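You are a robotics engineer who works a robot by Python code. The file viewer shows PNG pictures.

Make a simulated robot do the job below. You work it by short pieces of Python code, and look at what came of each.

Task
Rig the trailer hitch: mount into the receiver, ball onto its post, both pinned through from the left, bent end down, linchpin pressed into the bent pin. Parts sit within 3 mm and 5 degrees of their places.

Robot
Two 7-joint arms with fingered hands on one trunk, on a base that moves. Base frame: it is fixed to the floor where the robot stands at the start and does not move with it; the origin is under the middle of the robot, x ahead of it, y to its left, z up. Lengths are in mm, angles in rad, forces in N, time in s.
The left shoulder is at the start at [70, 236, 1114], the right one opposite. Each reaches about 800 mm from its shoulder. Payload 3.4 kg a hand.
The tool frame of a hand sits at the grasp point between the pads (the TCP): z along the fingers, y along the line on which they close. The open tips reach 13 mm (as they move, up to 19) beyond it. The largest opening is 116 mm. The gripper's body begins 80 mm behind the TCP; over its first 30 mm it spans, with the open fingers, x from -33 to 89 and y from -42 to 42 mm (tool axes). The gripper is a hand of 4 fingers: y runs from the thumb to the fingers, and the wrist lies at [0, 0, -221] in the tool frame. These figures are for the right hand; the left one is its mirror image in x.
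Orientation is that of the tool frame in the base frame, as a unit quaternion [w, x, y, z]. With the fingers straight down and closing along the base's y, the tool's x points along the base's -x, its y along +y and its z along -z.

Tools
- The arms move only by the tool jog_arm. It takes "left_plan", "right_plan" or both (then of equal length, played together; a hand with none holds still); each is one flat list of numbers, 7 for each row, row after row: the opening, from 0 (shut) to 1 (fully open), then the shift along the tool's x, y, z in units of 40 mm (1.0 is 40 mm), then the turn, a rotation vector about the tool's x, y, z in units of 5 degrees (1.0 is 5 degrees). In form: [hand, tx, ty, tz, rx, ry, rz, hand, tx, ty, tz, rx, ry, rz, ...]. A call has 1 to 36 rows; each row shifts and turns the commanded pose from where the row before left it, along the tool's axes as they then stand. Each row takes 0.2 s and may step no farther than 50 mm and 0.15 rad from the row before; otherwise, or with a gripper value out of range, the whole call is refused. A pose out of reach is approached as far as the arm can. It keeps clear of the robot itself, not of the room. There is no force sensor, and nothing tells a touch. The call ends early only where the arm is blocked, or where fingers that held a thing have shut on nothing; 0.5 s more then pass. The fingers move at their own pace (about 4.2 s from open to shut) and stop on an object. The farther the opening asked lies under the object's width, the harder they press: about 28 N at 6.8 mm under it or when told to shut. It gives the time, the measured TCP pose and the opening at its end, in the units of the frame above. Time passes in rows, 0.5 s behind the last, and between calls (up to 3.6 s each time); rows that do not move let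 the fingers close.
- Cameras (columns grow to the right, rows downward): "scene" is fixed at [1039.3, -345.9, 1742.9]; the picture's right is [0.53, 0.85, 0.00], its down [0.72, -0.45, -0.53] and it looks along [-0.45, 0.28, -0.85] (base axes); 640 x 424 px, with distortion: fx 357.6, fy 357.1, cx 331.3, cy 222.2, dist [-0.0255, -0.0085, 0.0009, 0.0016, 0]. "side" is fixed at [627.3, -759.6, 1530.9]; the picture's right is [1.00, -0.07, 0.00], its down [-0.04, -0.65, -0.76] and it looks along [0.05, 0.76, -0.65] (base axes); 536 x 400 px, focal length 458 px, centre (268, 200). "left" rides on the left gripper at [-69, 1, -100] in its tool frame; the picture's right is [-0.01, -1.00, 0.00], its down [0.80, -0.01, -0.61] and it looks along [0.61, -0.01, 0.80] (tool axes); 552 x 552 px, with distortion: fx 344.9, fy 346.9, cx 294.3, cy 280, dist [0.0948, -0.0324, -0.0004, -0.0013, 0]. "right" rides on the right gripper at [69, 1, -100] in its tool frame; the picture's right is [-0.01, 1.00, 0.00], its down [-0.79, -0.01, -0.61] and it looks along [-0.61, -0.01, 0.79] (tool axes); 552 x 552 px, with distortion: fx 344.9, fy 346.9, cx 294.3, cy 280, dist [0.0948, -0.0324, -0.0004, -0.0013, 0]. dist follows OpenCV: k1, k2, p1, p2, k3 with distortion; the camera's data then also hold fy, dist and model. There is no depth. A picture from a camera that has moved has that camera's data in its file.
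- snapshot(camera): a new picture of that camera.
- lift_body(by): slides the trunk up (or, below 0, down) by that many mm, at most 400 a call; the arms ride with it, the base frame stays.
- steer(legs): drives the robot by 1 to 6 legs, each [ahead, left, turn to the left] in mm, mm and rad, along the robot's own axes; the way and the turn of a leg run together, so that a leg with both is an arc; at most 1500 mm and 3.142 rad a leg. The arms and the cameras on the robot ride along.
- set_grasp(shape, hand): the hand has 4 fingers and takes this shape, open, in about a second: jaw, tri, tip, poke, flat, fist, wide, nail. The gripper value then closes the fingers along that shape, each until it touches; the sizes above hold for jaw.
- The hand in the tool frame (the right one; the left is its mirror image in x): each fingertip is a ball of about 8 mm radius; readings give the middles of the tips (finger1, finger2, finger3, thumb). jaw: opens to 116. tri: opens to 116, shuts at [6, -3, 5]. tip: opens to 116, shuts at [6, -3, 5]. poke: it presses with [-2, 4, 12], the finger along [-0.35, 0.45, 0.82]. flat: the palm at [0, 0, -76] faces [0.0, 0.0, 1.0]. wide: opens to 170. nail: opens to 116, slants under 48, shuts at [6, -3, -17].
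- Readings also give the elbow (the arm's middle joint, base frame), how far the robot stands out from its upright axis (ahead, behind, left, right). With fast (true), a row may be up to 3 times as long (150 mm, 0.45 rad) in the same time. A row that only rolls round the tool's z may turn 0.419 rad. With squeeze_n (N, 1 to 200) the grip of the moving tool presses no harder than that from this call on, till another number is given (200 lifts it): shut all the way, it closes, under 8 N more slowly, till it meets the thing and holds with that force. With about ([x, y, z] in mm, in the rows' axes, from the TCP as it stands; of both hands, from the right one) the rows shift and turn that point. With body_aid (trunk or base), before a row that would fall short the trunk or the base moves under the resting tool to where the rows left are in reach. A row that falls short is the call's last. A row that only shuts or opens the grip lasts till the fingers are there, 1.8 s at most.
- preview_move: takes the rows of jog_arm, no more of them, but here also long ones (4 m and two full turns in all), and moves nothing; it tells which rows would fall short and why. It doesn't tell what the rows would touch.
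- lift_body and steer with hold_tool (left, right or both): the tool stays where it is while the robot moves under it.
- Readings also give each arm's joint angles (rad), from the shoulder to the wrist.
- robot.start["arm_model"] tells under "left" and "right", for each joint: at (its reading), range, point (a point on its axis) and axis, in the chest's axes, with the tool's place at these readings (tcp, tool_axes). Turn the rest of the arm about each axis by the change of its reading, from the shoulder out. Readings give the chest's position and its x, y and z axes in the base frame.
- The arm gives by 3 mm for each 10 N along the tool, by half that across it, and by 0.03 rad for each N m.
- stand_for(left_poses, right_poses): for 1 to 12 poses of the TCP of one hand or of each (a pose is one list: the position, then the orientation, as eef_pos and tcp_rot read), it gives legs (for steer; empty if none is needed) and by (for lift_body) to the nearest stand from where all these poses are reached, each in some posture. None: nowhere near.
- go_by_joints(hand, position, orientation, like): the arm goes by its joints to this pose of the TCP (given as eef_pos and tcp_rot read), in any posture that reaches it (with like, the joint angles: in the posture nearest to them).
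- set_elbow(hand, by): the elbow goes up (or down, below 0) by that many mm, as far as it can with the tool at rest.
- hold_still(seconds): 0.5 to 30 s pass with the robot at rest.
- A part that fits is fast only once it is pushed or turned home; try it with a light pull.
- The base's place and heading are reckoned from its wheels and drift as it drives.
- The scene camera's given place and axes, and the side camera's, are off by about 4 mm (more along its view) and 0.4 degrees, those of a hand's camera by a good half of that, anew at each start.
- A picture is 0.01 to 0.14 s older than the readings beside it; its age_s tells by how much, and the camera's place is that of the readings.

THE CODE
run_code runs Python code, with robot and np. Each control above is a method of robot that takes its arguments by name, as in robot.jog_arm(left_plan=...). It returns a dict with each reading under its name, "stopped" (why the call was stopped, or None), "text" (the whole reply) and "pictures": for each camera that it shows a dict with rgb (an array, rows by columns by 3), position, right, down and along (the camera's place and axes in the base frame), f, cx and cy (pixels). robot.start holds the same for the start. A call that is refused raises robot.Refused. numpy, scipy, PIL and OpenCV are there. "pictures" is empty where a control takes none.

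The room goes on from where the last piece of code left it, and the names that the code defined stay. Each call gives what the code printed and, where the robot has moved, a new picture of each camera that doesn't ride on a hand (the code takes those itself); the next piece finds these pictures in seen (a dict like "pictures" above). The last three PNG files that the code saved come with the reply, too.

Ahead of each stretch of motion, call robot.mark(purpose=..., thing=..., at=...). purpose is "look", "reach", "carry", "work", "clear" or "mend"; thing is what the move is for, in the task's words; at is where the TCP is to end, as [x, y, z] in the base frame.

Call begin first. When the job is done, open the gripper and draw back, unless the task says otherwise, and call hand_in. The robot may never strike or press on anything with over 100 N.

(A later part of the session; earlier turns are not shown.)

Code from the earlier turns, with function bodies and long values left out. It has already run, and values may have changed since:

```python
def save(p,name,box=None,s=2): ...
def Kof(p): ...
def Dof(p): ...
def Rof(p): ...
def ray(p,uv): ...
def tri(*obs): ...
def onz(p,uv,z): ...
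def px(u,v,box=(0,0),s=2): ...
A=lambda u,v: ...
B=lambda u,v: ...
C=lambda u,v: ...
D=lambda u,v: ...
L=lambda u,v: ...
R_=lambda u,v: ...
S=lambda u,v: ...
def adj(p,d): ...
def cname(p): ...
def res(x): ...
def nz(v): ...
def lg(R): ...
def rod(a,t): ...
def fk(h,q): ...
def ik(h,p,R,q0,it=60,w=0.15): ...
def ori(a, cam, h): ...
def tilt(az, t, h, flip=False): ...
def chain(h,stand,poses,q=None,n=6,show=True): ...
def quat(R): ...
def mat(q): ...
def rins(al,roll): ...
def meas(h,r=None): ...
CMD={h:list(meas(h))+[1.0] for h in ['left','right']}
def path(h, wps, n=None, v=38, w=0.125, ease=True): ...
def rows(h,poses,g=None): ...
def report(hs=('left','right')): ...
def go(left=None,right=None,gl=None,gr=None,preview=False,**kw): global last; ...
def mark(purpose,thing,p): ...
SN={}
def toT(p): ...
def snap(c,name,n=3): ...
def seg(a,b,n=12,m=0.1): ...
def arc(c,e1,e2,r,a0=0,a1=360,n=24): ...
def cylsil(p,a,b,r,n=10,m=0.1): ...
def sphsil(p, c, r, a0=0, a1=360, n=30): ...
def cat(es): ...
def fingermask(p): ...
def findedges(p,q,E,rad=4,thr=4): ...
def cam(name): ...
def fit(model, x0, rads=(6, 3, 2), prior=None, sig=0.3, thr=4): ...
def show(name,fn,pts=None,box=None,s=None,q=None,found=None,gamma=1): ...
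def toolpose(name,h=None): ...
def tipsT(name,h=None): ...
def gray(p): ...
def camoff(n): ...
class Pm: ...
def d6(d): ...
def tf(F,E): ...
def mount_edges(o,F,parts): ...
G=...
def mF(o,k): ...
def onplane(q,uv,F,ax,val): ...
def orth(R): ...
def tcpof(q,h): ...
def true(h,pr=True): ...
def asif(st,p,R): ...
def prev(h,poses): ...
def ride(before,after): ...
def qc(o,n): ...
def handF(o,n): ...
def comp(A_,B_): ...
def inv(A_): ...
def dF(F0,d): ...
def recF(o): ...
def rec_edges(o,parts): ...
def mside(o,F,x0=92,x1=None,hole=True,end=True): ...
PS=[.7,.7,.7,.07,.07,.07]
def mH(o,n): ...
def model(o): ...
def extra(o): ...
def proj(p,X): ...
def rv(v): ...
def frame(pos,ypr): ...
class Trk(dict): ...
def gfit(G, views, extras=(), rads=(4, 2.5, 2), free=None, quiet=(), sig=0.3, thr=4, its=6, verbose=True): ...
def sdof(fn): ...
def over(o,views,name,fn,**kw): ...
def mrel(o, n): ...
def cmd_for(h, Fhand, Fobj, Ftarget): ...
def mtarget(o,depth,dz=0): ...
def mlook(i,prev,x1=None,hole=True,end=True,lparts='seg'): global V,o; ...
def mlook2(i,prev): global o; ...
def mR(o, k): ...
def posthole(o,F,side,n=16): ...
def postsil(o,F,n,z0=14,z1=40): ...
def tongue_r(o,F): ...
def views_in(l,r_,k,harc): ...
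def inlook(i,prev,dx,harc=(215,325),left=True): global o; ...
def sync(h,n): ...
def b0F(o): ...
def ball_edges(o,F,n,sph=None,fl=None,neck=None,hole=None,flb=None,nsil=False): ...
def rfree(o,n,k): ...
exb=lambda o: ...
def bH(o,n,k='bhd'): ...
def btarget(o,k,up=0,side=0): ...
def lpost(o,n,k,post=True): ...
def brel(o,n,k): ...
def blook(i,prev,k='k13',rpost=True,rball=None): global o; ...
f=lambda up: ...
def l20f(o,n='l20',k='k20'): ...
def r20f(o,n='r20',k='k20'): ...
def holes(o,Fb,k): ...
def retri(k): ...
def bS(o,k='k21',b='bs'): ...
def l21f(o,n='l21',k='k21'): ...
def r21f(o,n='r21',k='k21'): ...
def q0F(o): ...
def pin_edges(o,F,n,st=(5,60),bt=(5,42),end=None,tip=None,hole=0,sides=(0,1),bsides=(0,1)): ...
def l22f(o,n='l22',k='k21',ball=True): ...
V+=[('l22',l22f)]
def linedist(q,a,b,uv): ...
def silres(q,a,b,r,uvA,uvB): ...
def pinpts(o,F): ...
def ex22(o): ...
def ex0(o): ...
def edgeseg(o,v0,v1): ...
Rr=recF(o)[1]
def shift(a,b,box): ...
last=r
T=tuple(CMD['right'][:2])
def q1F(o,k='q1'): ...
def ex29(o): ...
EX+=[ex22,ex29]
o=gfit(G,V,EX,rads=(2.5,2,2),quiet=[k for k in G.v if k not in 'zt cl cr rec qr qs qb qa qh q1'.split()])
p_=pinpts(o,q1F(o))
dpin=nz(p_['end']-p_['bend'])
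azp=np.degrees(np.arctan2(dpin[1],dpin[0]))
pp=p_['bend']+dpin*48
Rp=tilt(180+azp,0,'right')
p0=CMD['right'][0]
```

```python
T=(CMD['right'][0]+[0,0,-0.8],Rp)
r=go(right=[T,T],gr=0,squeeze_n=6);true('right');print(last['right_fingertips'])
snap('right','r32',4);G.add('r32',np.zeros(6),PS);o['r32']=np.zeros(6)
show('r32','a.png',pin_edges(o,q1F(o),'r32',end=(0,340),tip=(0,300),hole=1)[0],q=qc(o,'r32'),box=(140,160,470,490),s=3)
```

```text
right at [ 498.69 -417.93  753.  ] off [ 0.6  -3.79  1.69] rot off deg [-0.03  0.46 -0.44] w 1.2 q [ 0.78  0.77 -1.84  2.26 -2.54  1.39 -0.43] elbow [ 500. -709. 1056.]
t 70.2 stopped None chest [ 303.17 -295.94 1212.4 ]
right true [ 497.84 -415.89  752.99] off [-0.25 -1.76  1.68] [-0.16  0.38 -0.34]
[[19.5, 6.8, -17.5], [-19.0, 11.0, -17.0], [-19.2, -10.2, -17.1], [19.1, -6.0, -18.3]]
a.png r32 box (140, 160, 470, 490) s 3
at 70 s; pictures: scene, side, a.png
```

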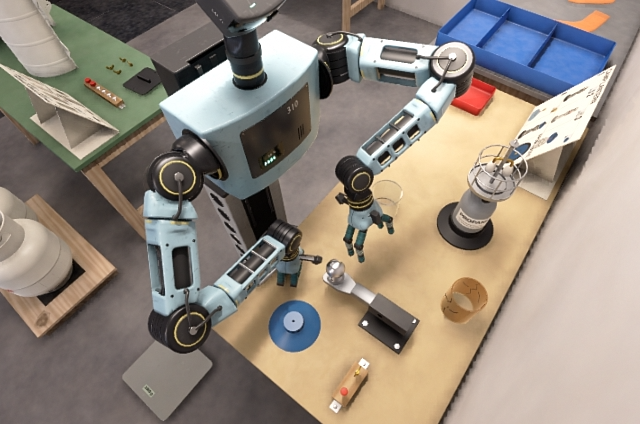

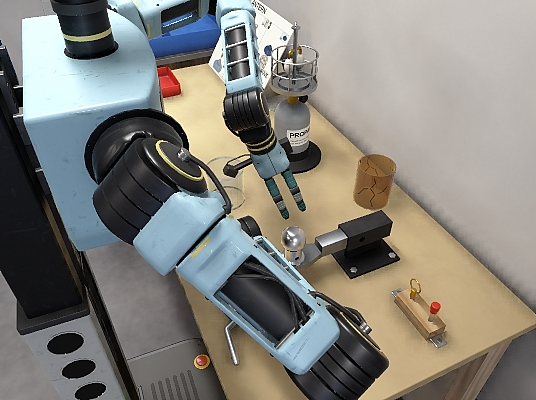

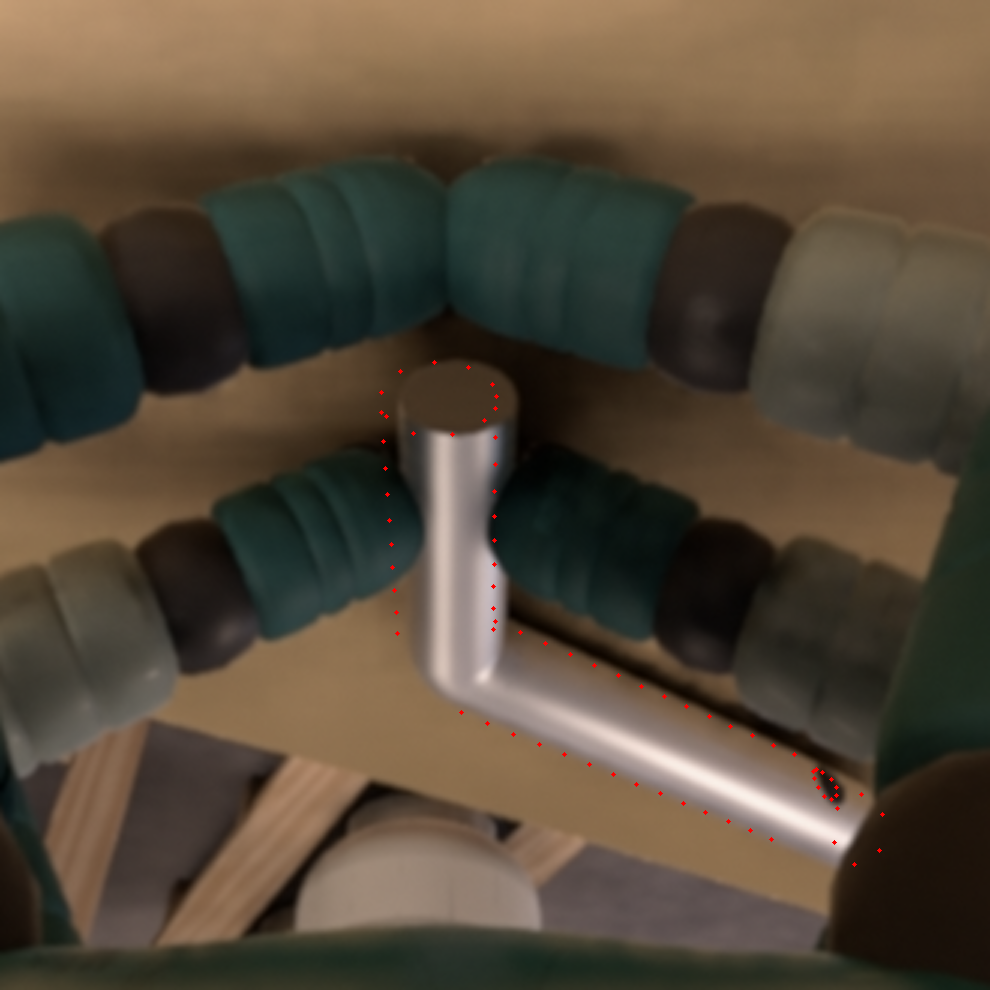

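```python
mark('carry','bent pin',[821,-243,820])
p0,R0=CMD['right'][:2]
r=go(right=[(p0+[0,0,6],R0),(p0+[0,0,14],R0)]);true('right');print(last['right_fingertips'])
snap('right','r33',4);G.add('r33',np.zeros(6),PS);o['r33']=np.zeros(6)
QH=comp(inv(handF(o,'r32')),q1F(o))
show('r33','a.png',pin_edges(o,comp(handF(o,'r33'),QH),'r33',end=(0,340),tip=(0,300),hole=1)[0],q=qc(o,'r33'),box=(140,160,470,490),s=3)
```

```text
right at [ 495.84 -417.27  764.3 ] off [-2.25 -3.14 -1.01] rot off deg [-0.02  0.34 -0.34] w 0.0 q [ 0.79  0.79 -1.83  2.31 -2.53  1.42 -0.42] elbow [ 502. -715. 1059.]
t 71.2 stopped None chest [ 303.26 -295.98 1212.3 ]
right true [ 498.28 -414.92  766.03] off [ 0.19 -0.78  0.72] [-0.12  0.33 -0.33]
[[18.7, 7.0, -17.9], [-19.3, 7.2, -18.7], [-18.8, -7.4, -18.8], [19.1, -6.0, -18.3]]
a.png r33 box (140, 160, 470, 490) s 3
at 71 s; pictures: scene, side, a.png
```

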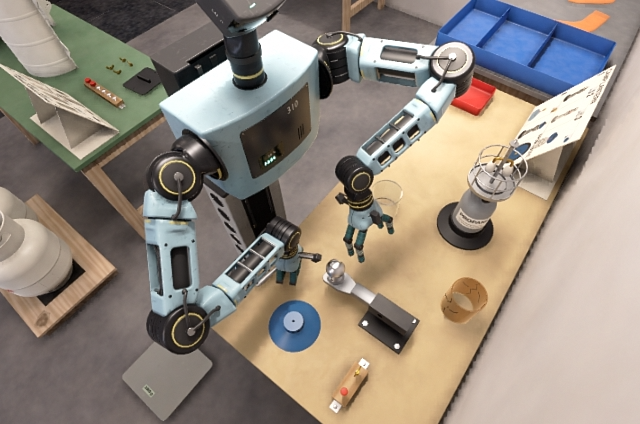

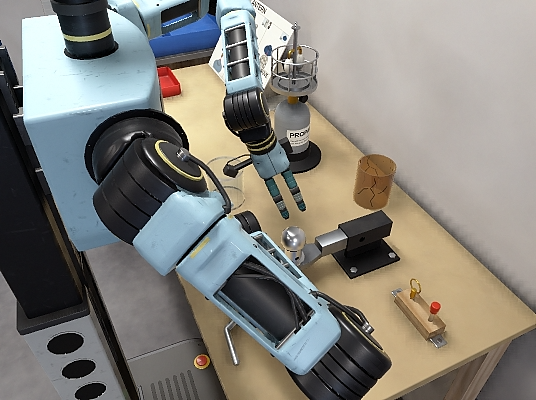

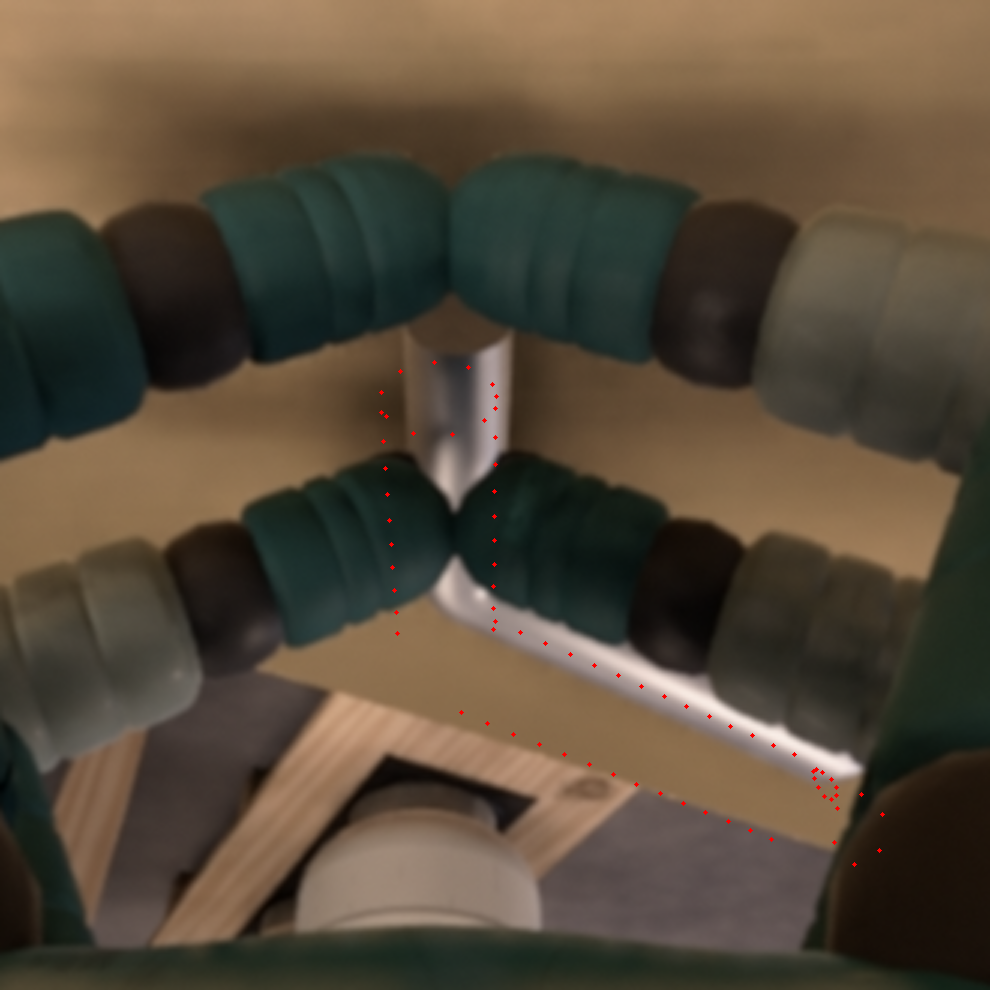

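```python
sync('right','r33')
def bendgrip(F,z):
    p_=pinpts(o,F);a=nz(p_['end']-p_['bend']);b=nz(p_['tip']-p_['bend']);c=nz(a-b)
    p=p_['bend']+nz(a+b)*19*np.tan(np.radians(o['qa']/2));p[2]=z
    return p,tilt(180+np.degrees(np.arctan2(c[1],c[0])),0,'right')
pp,Rp=bendgrip(q1F(o),773.5);print(pp)
a=path('right',[(pp+[0,0,16],Rp)],n=5)
r=go(right=a+[(pp,Rp)],preview=True)
if 'every row' in r['text']:
    mark('mend','bent pin',pp)
    r=go(right=a,gr=0.3)
    r=robot.set_grasp(shape='jaw',hand='right');last=r;CMD['right'][2]=1.0
    true('right');snap('right','r34',4);G.add('r34',np.zeros(6),PS);o['r34']=np.zeros(6)
    show('r34','a.png',pin_edges(o,q1F(o),'r34',end=(0,340),tip=(0,300),hole=1)[0],q=qc(o,'r34'),s=5,gamma=.8)
```

```text
[ 464.31 -442.64  773.5 ]
6 rows: every row is in reach
right fingertips at the last pose, as now bent (base frame): [[602.0, -235.0, 791.0], [595.0, -272.0, 792.0], [580.0, -269.0, 792.0], [589.0, -232.0, 791.0]]
right at [ 462.72 -445.88  788.3 ] off [-1.58 -3.23 -1.2 ] rot off deg [ 0.18 -0.18  0.01] w 35.7 q [ 0.89  0.91 -1.99  2.48 -2.6   1.4  -0.83] elbow [ 492. -739. 1085.]
t 72.6 stopped None chest [ 303.1  -296.13 1212.4 ]
right true [ 465.26 -444.72  788.79] off [ 0.96 -2.08 -0.71] [ 0.11 -0.14  0.04]
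a.png r34 box (230, 86, 366, 370) s 5
at 74 s; pictures: scene, side, a.png
```

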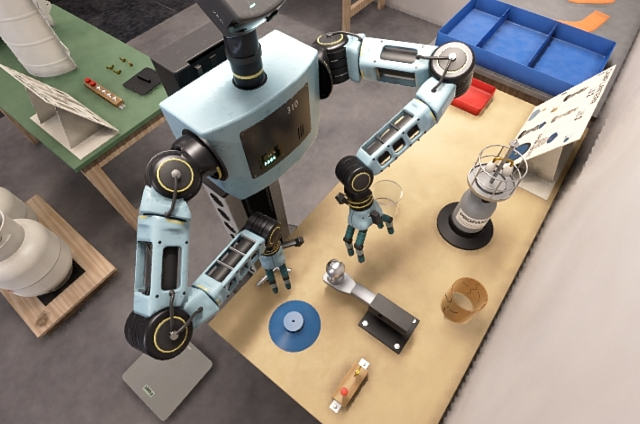

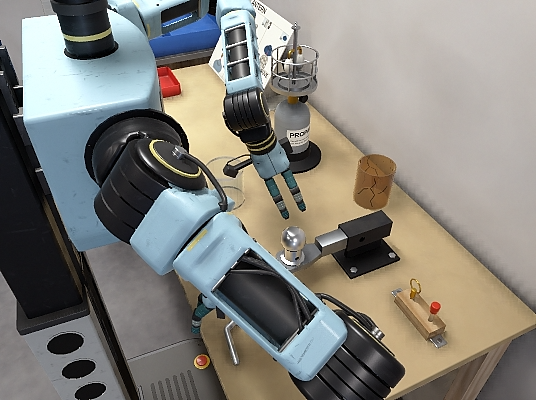

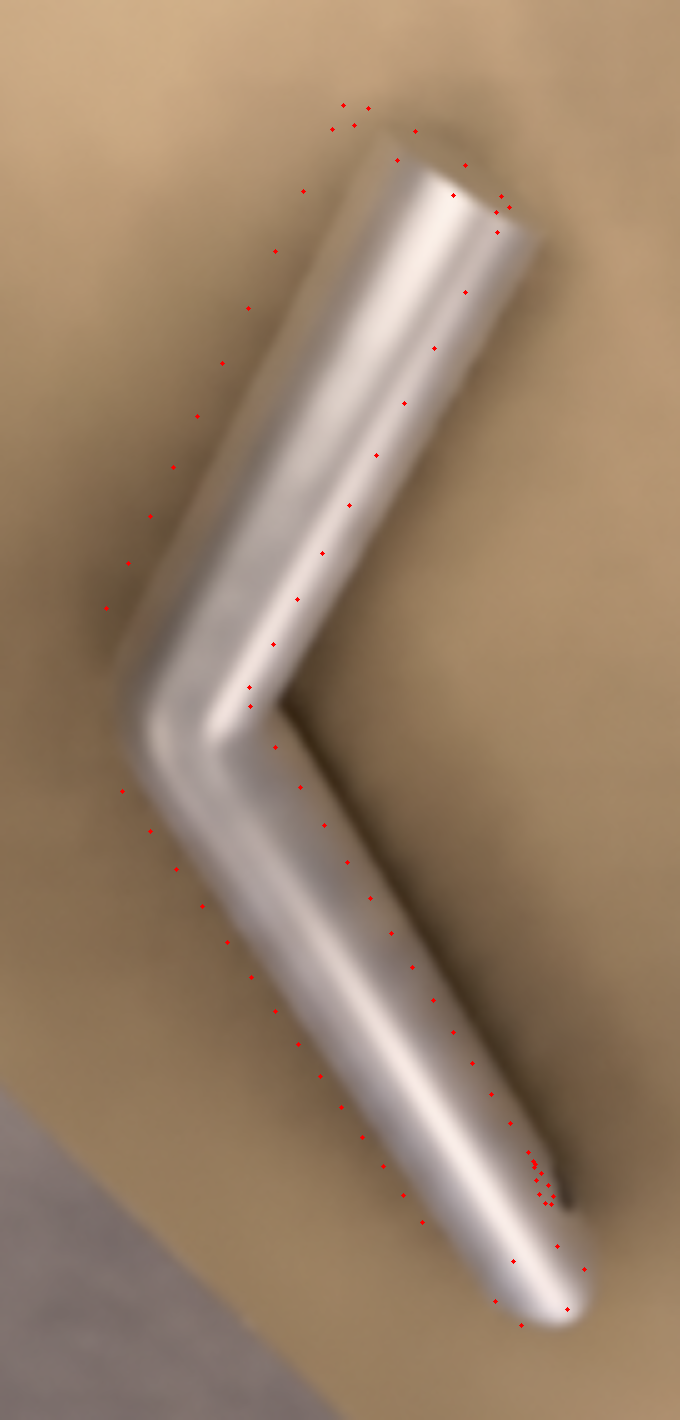

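```python
G.add('q2',G.v['q1']+[1,-1,0],[5,5,5])
def ex34(o):
    c=lambda *a:[np.array(px(u,v,(230,86),5)) for u,v in a];q=qc(o,'r34');p=pinpts(o,q1F(o,'q2'))
    return np.r_[silres(q,p['bend'],p['end'],o['qr'],c((372,135),(125,650)),c((545,238),(279,700))),silres(q,p['bend'],p['tip'],o['qr'],c((279,708),(540,1150)),c((135,775),(492,1295))),proj(q,p['end'])[0]-c((462,177))[0],(proj(q,p['hin'])[0]-c((560,1190))[0])*.3]/0.5
o=gfit(G,[],[ex34],rads=(2,2),free=['q2']);print(ex34(o))
sync('right','r34')
pp,Rp=bendgrip(q1F(o,'q2'),773.2);print(pp,CMD['right'][0])
p0=CMD['right'][0]
a=[(p0+(pp-p0)*[min(1,t*1.5),min(1,t*1.5),t],Rp) for t in np.linspace(0,1,14)[1:]]
r=go(right=a,gr=0.25);true('right');print(last['right_fingertips'])
snap('right','r35',4);G.add('r35',np.zeros(6),PS);o['r35']=np.zeros(6)
show('r35','a.png',pin_edges(o,q1F(o,'q2'),'r35',end=(0,340),tip=(0,300),hole=1)[0],q=qc(o,'r35'),box=(130,90,470,430),s=3,gamma=.8)
```

```text
q2 [ 457.37 -439.23  -95.8 ]±[0.09 0.12 0.13]
[-1.52  0.31  1.76 -0.25 -1.6   1.56 -0.41 -0.82  1.   -0.31  0.57  0.1 ]
[ 465.73 -444.8   773.2 ] [ 465.26 -444.72  788.79]
right at [ 463.26 -445.87  773.8 ] off [-2.47 -1.07  0.6 ] rot off deg [ 0.03 -0.11  0.12] w 28.2 q [ 0.87  0.89 -2.    2.44 -2.63  1.37 -0.83] elbow [ 489. -737. 1080.]
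t 76.5 stopped None chest [ 303.  -296.1 1212.4]
right true [ 463.27 -444.27  773.65] off [-2.46  0.53  0.45] [ 0.06 -0.13  0.13]
[[19.3, 21.5, 5.1], [-19.3, 23.3, 5.1], [-18.6, -22.5, 5.2], [18.7, -21.9, 5.3]]
a.png r35 box (130, 90, 470, 430) s 3
at 77 s; pictures: scene, side, a.png
```

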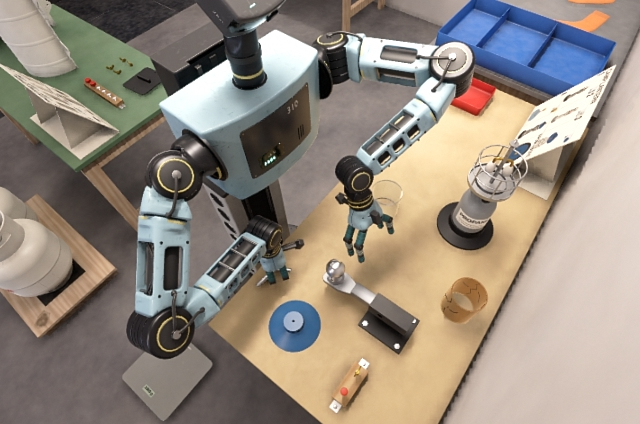

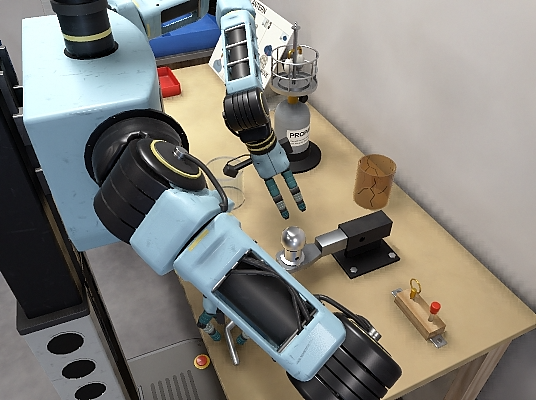

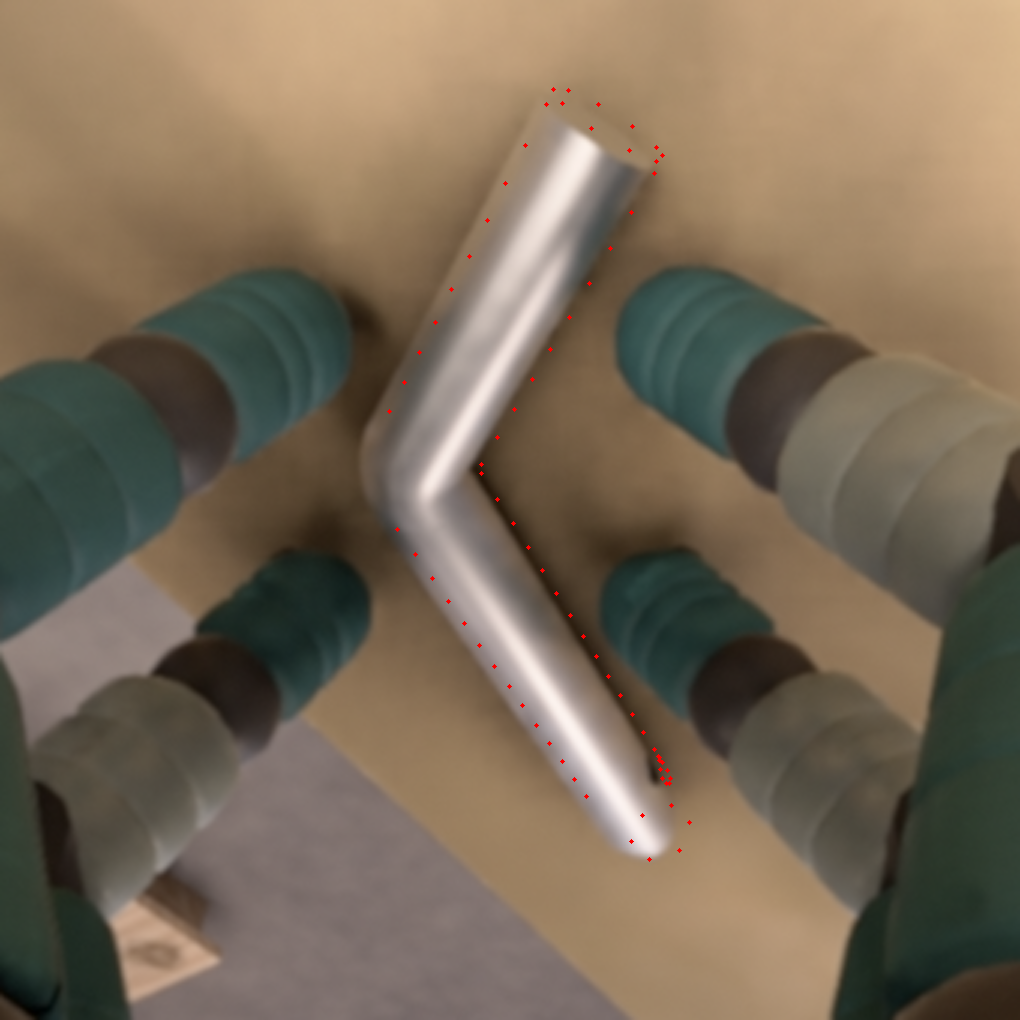

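```python
T=(CMD['right'][0]+[0,0,-1.2],Rp)
r=go(right=[T,T],gr=0,squeeze_n=10);true('right');print(last['right_fingertips'])
snap('right','r36',4);G.add('r36',np.zeros(6),PS);o['r36']=np.zeros(6)
ft=np.array(last['right_fingertips'])
if not last['stopped'] and np.abs(ft[:,1]).min()>9:
    mark('carry','bent pin',[791,-275,840])
    p0,R0=CMD['right'][:2]
    r=go(right=[(p0+[0,0,6],R0),(p0+[0,0,14],R0)]);true('right');print(last['right_fingertips'])
snap('right','r37',4);G.add('r37',np.zeros(6),PS);o['r37']=np.zeros(6)
save(np.hstack([SN['r36']['rgb'][90:430,170:430],SN['r37']['rgb'][90:430,170:430]]),'a.png',s=3)
```

```text
right at [ 463.81 -445.54  773.7 ] off [-1.92 -0.74  1.7 ] rot off deg [-0.18 -0.18  0.21] w 10.4 q [ 0.87  0.89 -2.    2.43 -2.63  1.38 -0.83] elbow [ 491. -736. 1077.]
t 77.9 stopped None chest [ 303.39 -295.92 1212.3 ]
right true [ 464.99 -443.39  773.75] off [-0.74  1.41  1.75] [-0.17 -0.18  0.19]
[[19.9, 14.3, 4.5], [-19.1, 12.6, 3.7], [-19.1, -11.2, 4.3], [18.8, -12.0, 4.3]]
right at [ 461.95 -446.22  786.8 ] off [-3.78 -1.43  0.8 ] rot off deg [-0.14  0.07  0.28] w 6.3 q [ 0.89  0.9  -1.99  2.47 -2.6   1.41 -0.83] elbow [ 492. -738. 1082.]
t 79.0 stopped None chest [ 303.1  -296.13 1212.4 ]
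right true [ 462.15 -443.99  786.48] off [-3.58  0.8   0.48] [-0.38 -0.    0.28]
[[19.2, 5.9, 1.8], [-18.8, 6.3, 2.1], [-18.7, -6.7, 1.6], [18.5, -6.7, 2.7]]
at 79 s; pictures: scene, side, a.png
```

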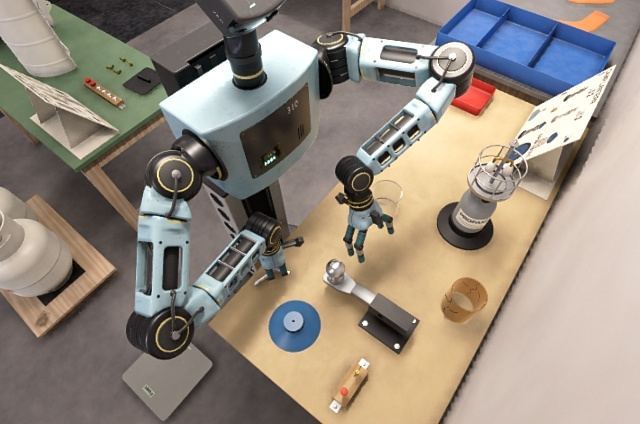

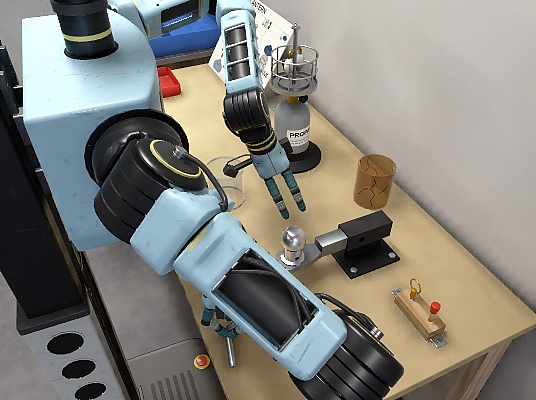

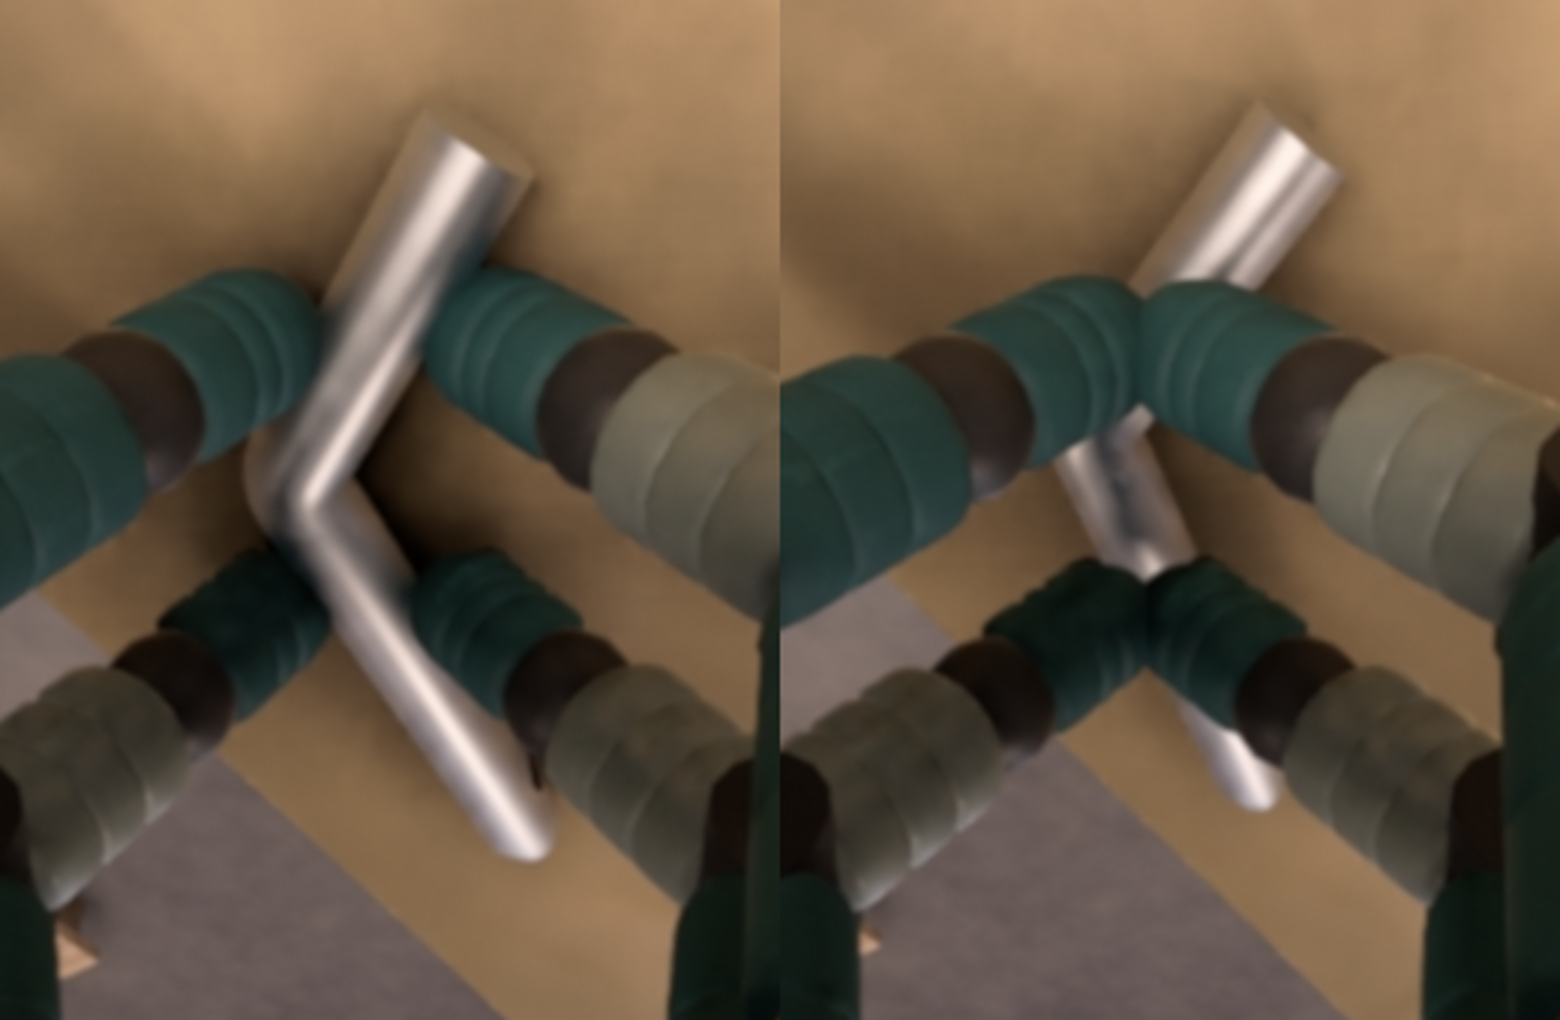

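```python
rows_=[]
for n in ['l14','l15','l16','r22','r23','r24','r25','r26','r27','r28','r29','r31','r32','r33','r34','r35','r36','r37']:
    oo=dict(o);oo[n]=np.zeros(6);q=qc(oo,n)
    vs=(200,330) if n[0]=='l' else ((-500,-450) if int(n[1:])<34 else (-560,-525))
    E=seg(Rr@[411,vs[0],0]+[0,0,759.5],Rr@[411,vs[1],0]+[0,0,759.5],12,0)
    e,nn,ok=findedges(SN[n],q,E,8,3);u_=[(Rr.T@onz(q,a,759.5))[0] for a in e[ok]]
    c=Rr.T@q['position'];sl=(c[0]-411)/(c[2]-759.5)
    if len(u_)>4: rows_.append((sl,np.median(u_)));print(n,round(sl,2),np.median(u_).round(2),np.std(u_).round(2))
rows_=np.array(rows_);print(np.polyfit(rows_[:,0],rows_[:,1],1))
H=handF(o,'l12');q=qc(o,'r12')
show('r12','a.png',cat([sphsil(q,H[0]+H[1]@t,8.2,0,350,24) for t in tipsT('l12')])[0],q=q,box=(295,205,400,275),s=11,gamma=.6)
H=handF(o,'r31');q=qc(o,'r31')
show('r31','b.png',cat([sphsil(q,H[0]+H[1]@t,8.2,0,350,24) for t in tipsT('r31')])[0],q=q,box=(160,190,420,380),s=5,gamma=.5)
snap('side','side37',6);snap('scene','scene37',6)
show('side37','c.png',box=(180,285,260,385),s=11,gamma=.7)
```

```text
l14 0.76 412.03 0.15
l15 1.05 413.16 0.13
l16 1.03 411.53 0.05
r22 0.86 411.11 0.14
r23 1.26 409.41 0.08
r24 1.29 407.05 1.51
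r25 1.2 412.82 0.08
r26 1.26 412.01 2.17
r27 1.26 411.93 1.98
r28 1.27 411.79 1.68
r29 1.2 410.46 0.04
r31 1.57 412.06 1.34
r32 1.56 411.27 0.38
r33 1.37 412.44 0.88
r34 0.69 411.88 0.17
r35 0.77 410.49 0.11
r36 0.78 411.14 0.07
r37 0.68 409.31 0.11
[  0.38 410.8 ]
a.png r12 box (295, 205, 400, 275) s 11
b.png r31 box (160, 190, 420, 380) s 5
c.png side37 box (180, 285, 260, 385) s 11
at 79 s; pictures: a.png, b.png, c.png
```

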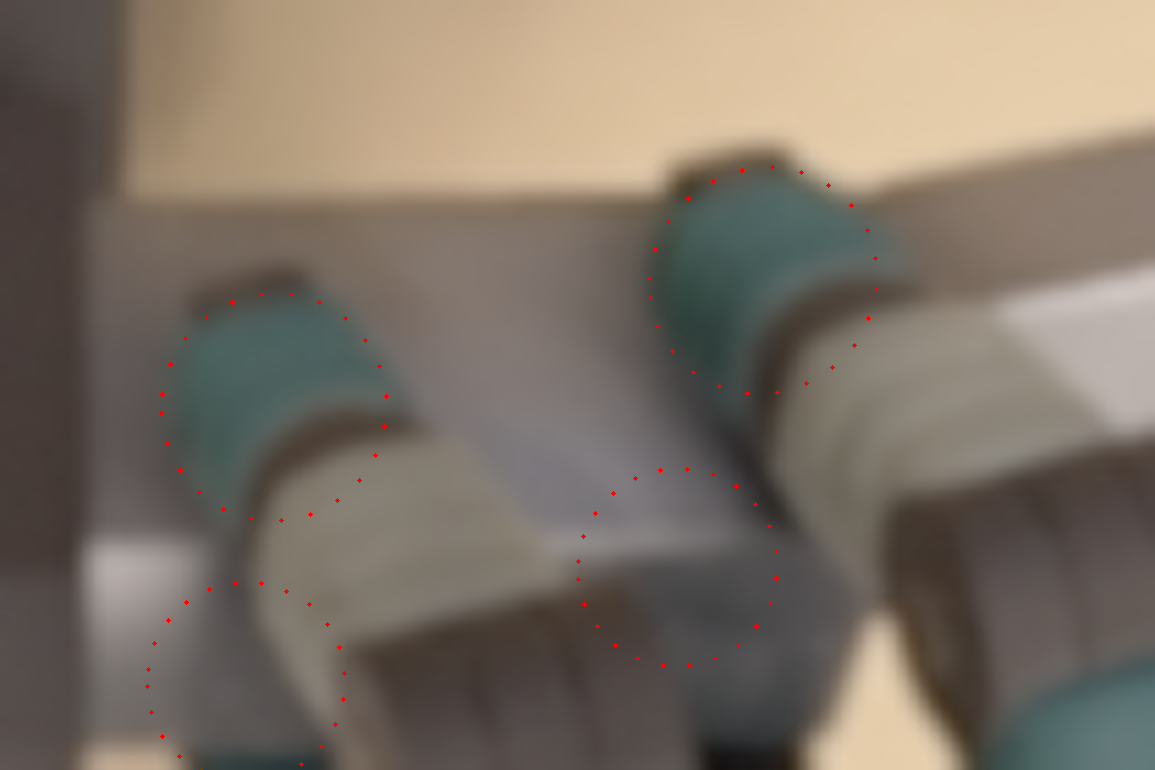

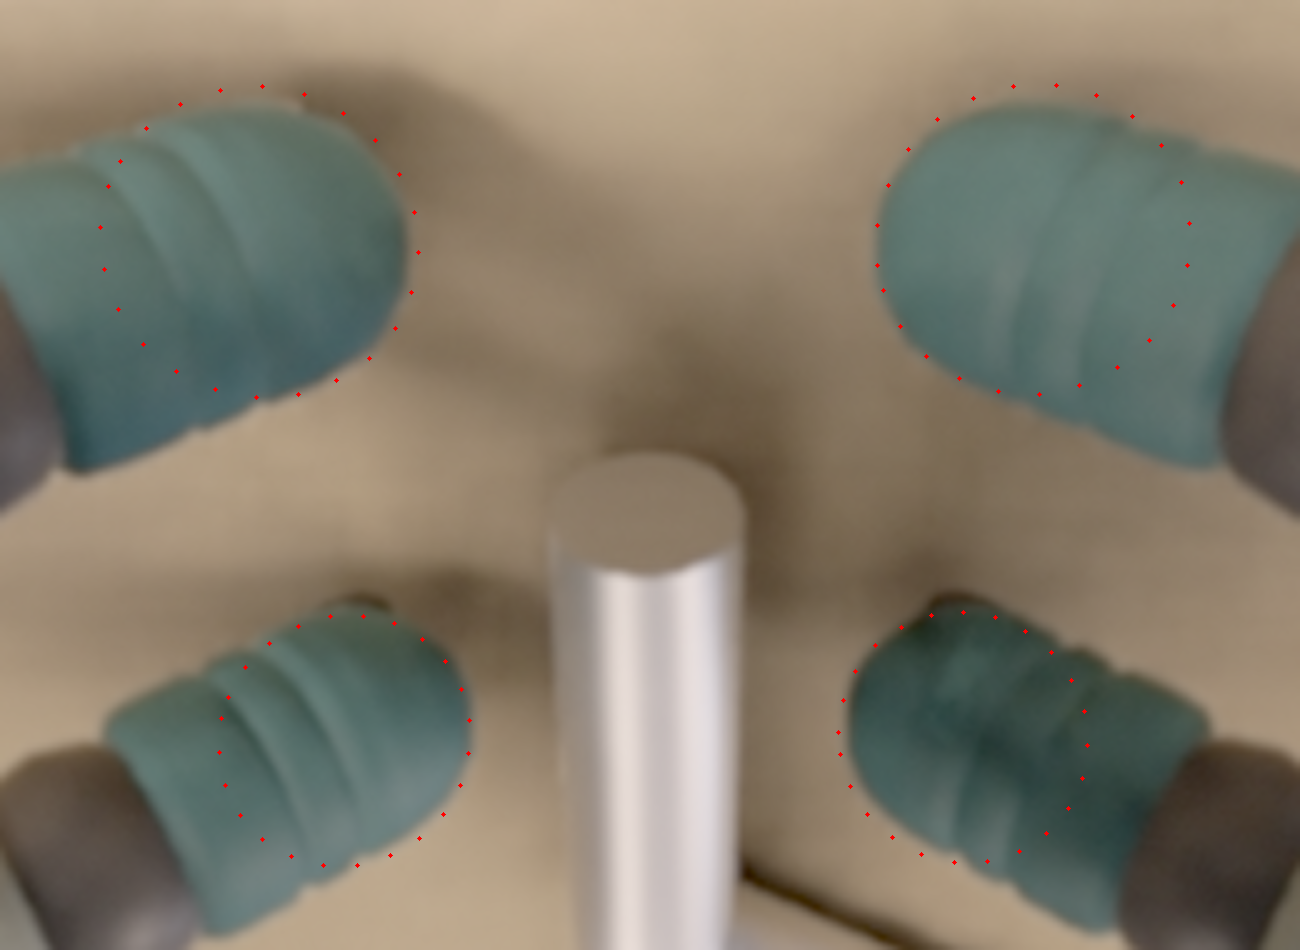

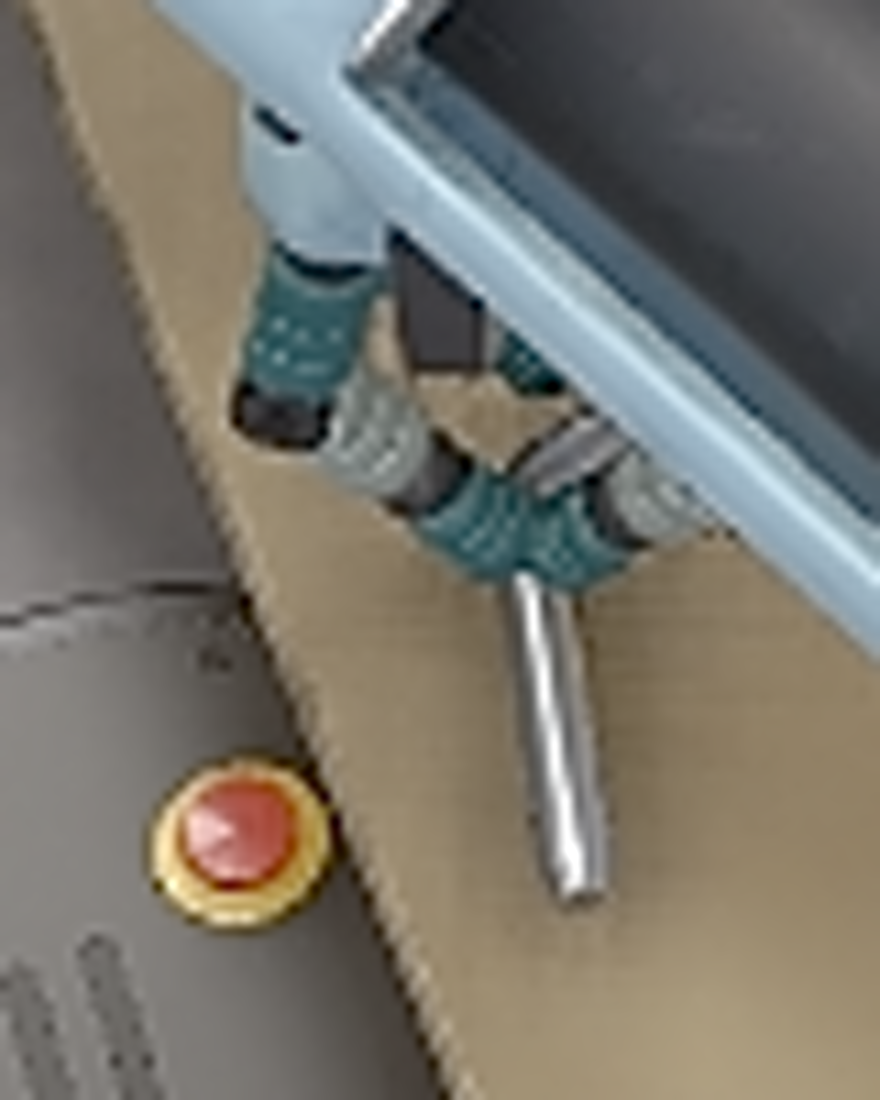

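```python
G.add('q3',G.v['q2']+[3,-1,-8],[9,9,9])
def ex37(o):
    c=lambda *a:[np.array(px(u-780,v,(170,90),3)) for u,v in a];q=qc(o,'r37');p=pinpts(o,q1F(o,'q3'))
    return np.r_[silres(q,p['bend'],p['end'],o['qr'],c((1258,100),(1130,280)),c((1343,172),(1258,285))),silres(q,p['bend'],p['tip'],o['qr'],c((1058,470),(1105,560),(1215,770)),c((1145,430),(1193,550))),proj(q,p['end'])[0]-c((1300,137))[0]]/0.5
o=gfit(G,[],[ex37],rads=(2,2),free=['q3']);print(ex37(o))
sync('right','r37')
pp,Rp=bendgrip(q1F(o,'q3'),772.6);print(pp,CMD['right'][0])
mark('mend','bent pin',pp)
a=path('right',[(pp+[0,0,11],Rp)],n=3,ease=False)+[(pp+[0,0,z],Rp) for z in (7,3,0)]
r=go(right=a,gr=0.25);true('right');print(last['right_fingertips'])
snap('right','r38',4);G.add('r38',np.zeros(6),PS);o['r38']=np.zeros(6)
show('r38','a.png',pin_edges(o,q1F(o,'q3'),'r38',end=(0,340),tip=(0,300),hole=1)[0],q=qc(o,'r38'),box=(130,90,470,430),s=3,gamma=.8)
```

```text
q3 [ 455.76 -440.93 -102.18]±[0.09 0.14 0.17]
[ 1.9  -1.48 -1.16 -0.65 -0.58 -0.4  -0.41 -2.28  1.62  0.61 -1.08]
[ 463.45 -447.4   772.6 ] [ 462.15 -443.99  786.48]
right at [ 463.9  -447.29  773.5 ] off [0.45 0.11 0.9 ] rot off deg [ 0.2  -0.3  -0.29] w 29.7 q [ 0.84  0.92 -1.98  2.44 -2.64  1.37 -0.74] elbow [ 485. -739. 1080.]
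t 80.7 stopped None chest [ 302.98 -295.87 1212.5 ]
right true [ 464.71 -446.67  773.53] off [1.26 0.73 0.93] [ 0.13 -0.33 -0.2 ]
[[19.2, 21.9, 4.8], [-18.8, 21.8, 3.8], [-18.2, -21.4, 5.2], [18.5, -22.1, 3.7]]
a.png r38 box (130, 90, 470, 430) s 3
at 81 s; pictures: scene, side, a.png
```

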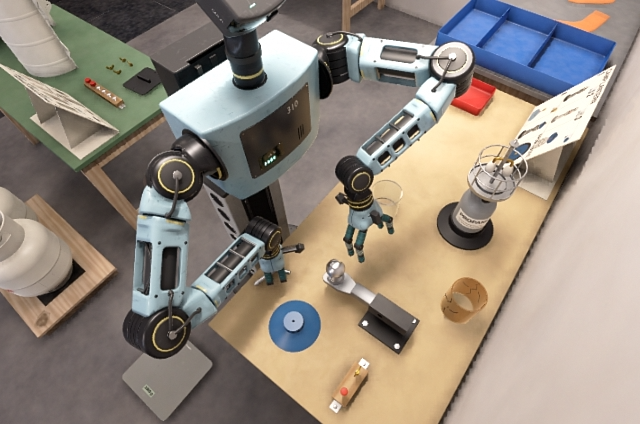

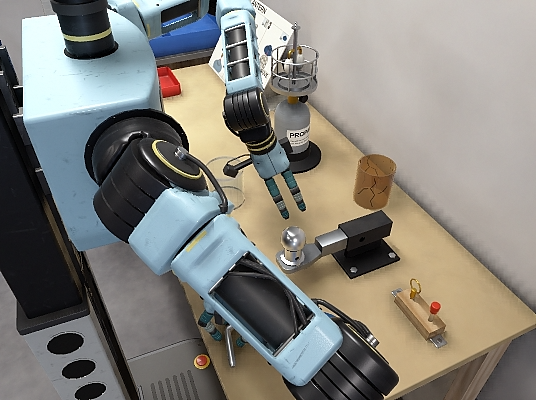

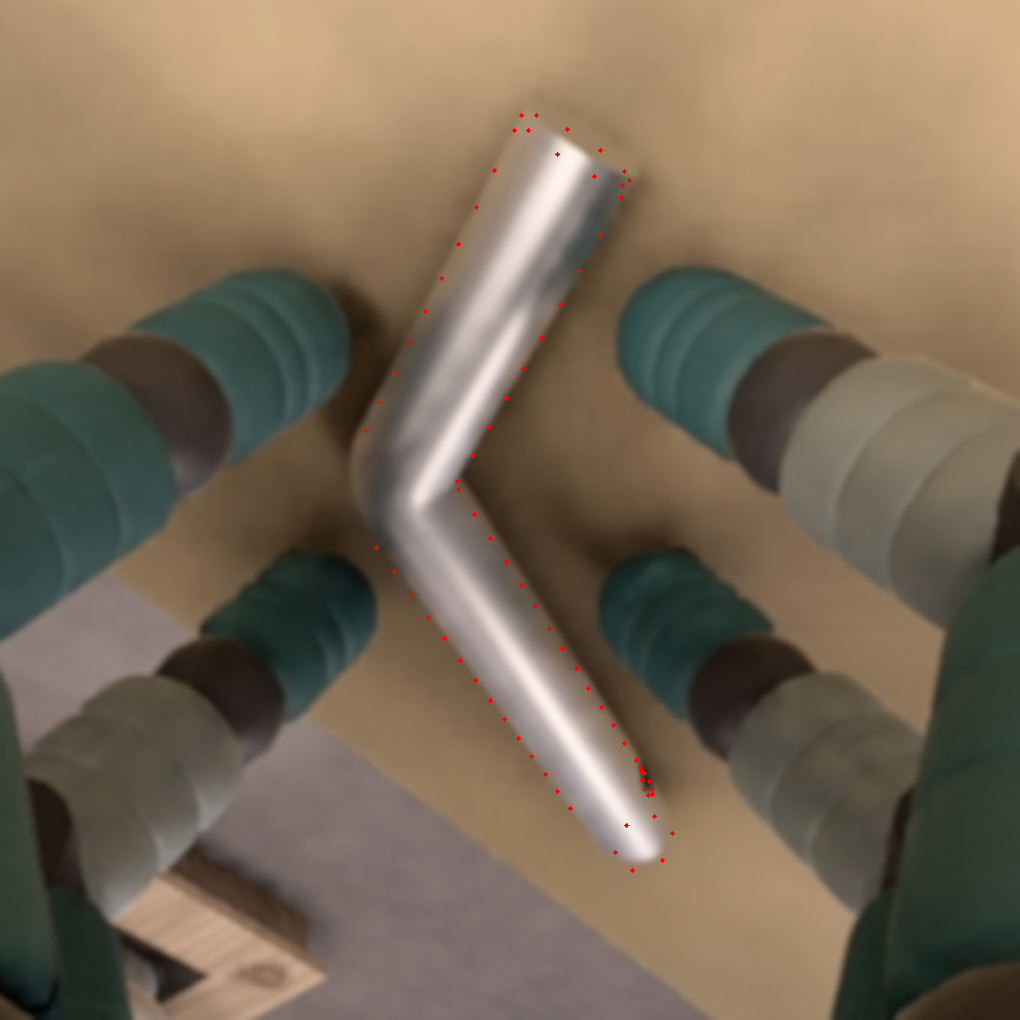

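```python
T=tuple(CMD['right'][:2])
r=go(right=[T,T],gr=0,squeeze_n=4);true('right');print(last['right_fingertips'])
snap('right','r39',4)
p0,R0=CMD['right'][:2]
r=go(right=[(p0+[0,0,6],R0)]);true('right');print(last['right_fingertips'])
snap('right','r40',4)
for a_,b_ in (('r38','r39'),('r39','r40')): print(shift(a_,b_,(300,120,345,165)),shift(a_,b_,(255,240,290,270)),shift(a_,b_,(325,355,355,382)),shift(a_,b_,(290,375,330,410)))
save(np.hstack([SN['r39']['rgb'][90:430,170:430],SN['r40']['rgb'][90:430,170:430]]),'a.png',s=3)
```

```text
right at [ 463.92 -447.51  773.4 ] off [ 0.47 -0.11  0.8 ] rot off deg [ 0.2  -0.3  -0.29] w 12.9 q [ 0.84  0.92 -1.98  2.44 -2.64  1.37 -0.74] elbow [ 485. -739. 1080.]
t 82.5 stopped None chest [ 303.04 -296.   1212.4 ]
right true [ 465.34 -445.79  774.02] off [1.89 1.61 1.42] [ 0.04 -0.44 -0.27]
[[19.0, 16.6, 4.2], [-19.0, 13.0, 4.1], [-19.7, -13.5, 3.3], [19.2, -12.4, 3.4]]
right at [ 464.43 -448.13  778.1 ] off [ 0.99 -0.73 -0.5 ] rot off deg [ 0.17 -0.19 -0.22] w 10.6 q [ 0.85  0.92 -1.97  2.45 -2.63  1.39 -0.74] elbow [ 489. -741. 1080.]
t 83.3 stopped None chest [ 303.  -296.1 1212.4]
right true [ 464.91 -447.05  777.32] off [ 1.46  0.34 -1.28] [ 0.11 -0.37 -0.25]
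[[19.1, 11.3, 3.2], [-18.2, 10.0, 3.2], [-19.0, -11.0, 3.4], [19.4, -10.4, 2.8]]
(array([8.4, 0.6]), 0.985) (array([ 4. , -0.4]), 0.986) (array([-1.,  1.]), 0.996) (array([0.2, 0.6]), 0.986)
(array([-3.6, -5. ]), 0.977) (array([-0.8, -8. ]), 0.9) (array([-0.2, -9.4]), 0.988) (array([ 4.2, -4.8]), 0.943)
at 83 s; pictures: scene, side, a.png
```

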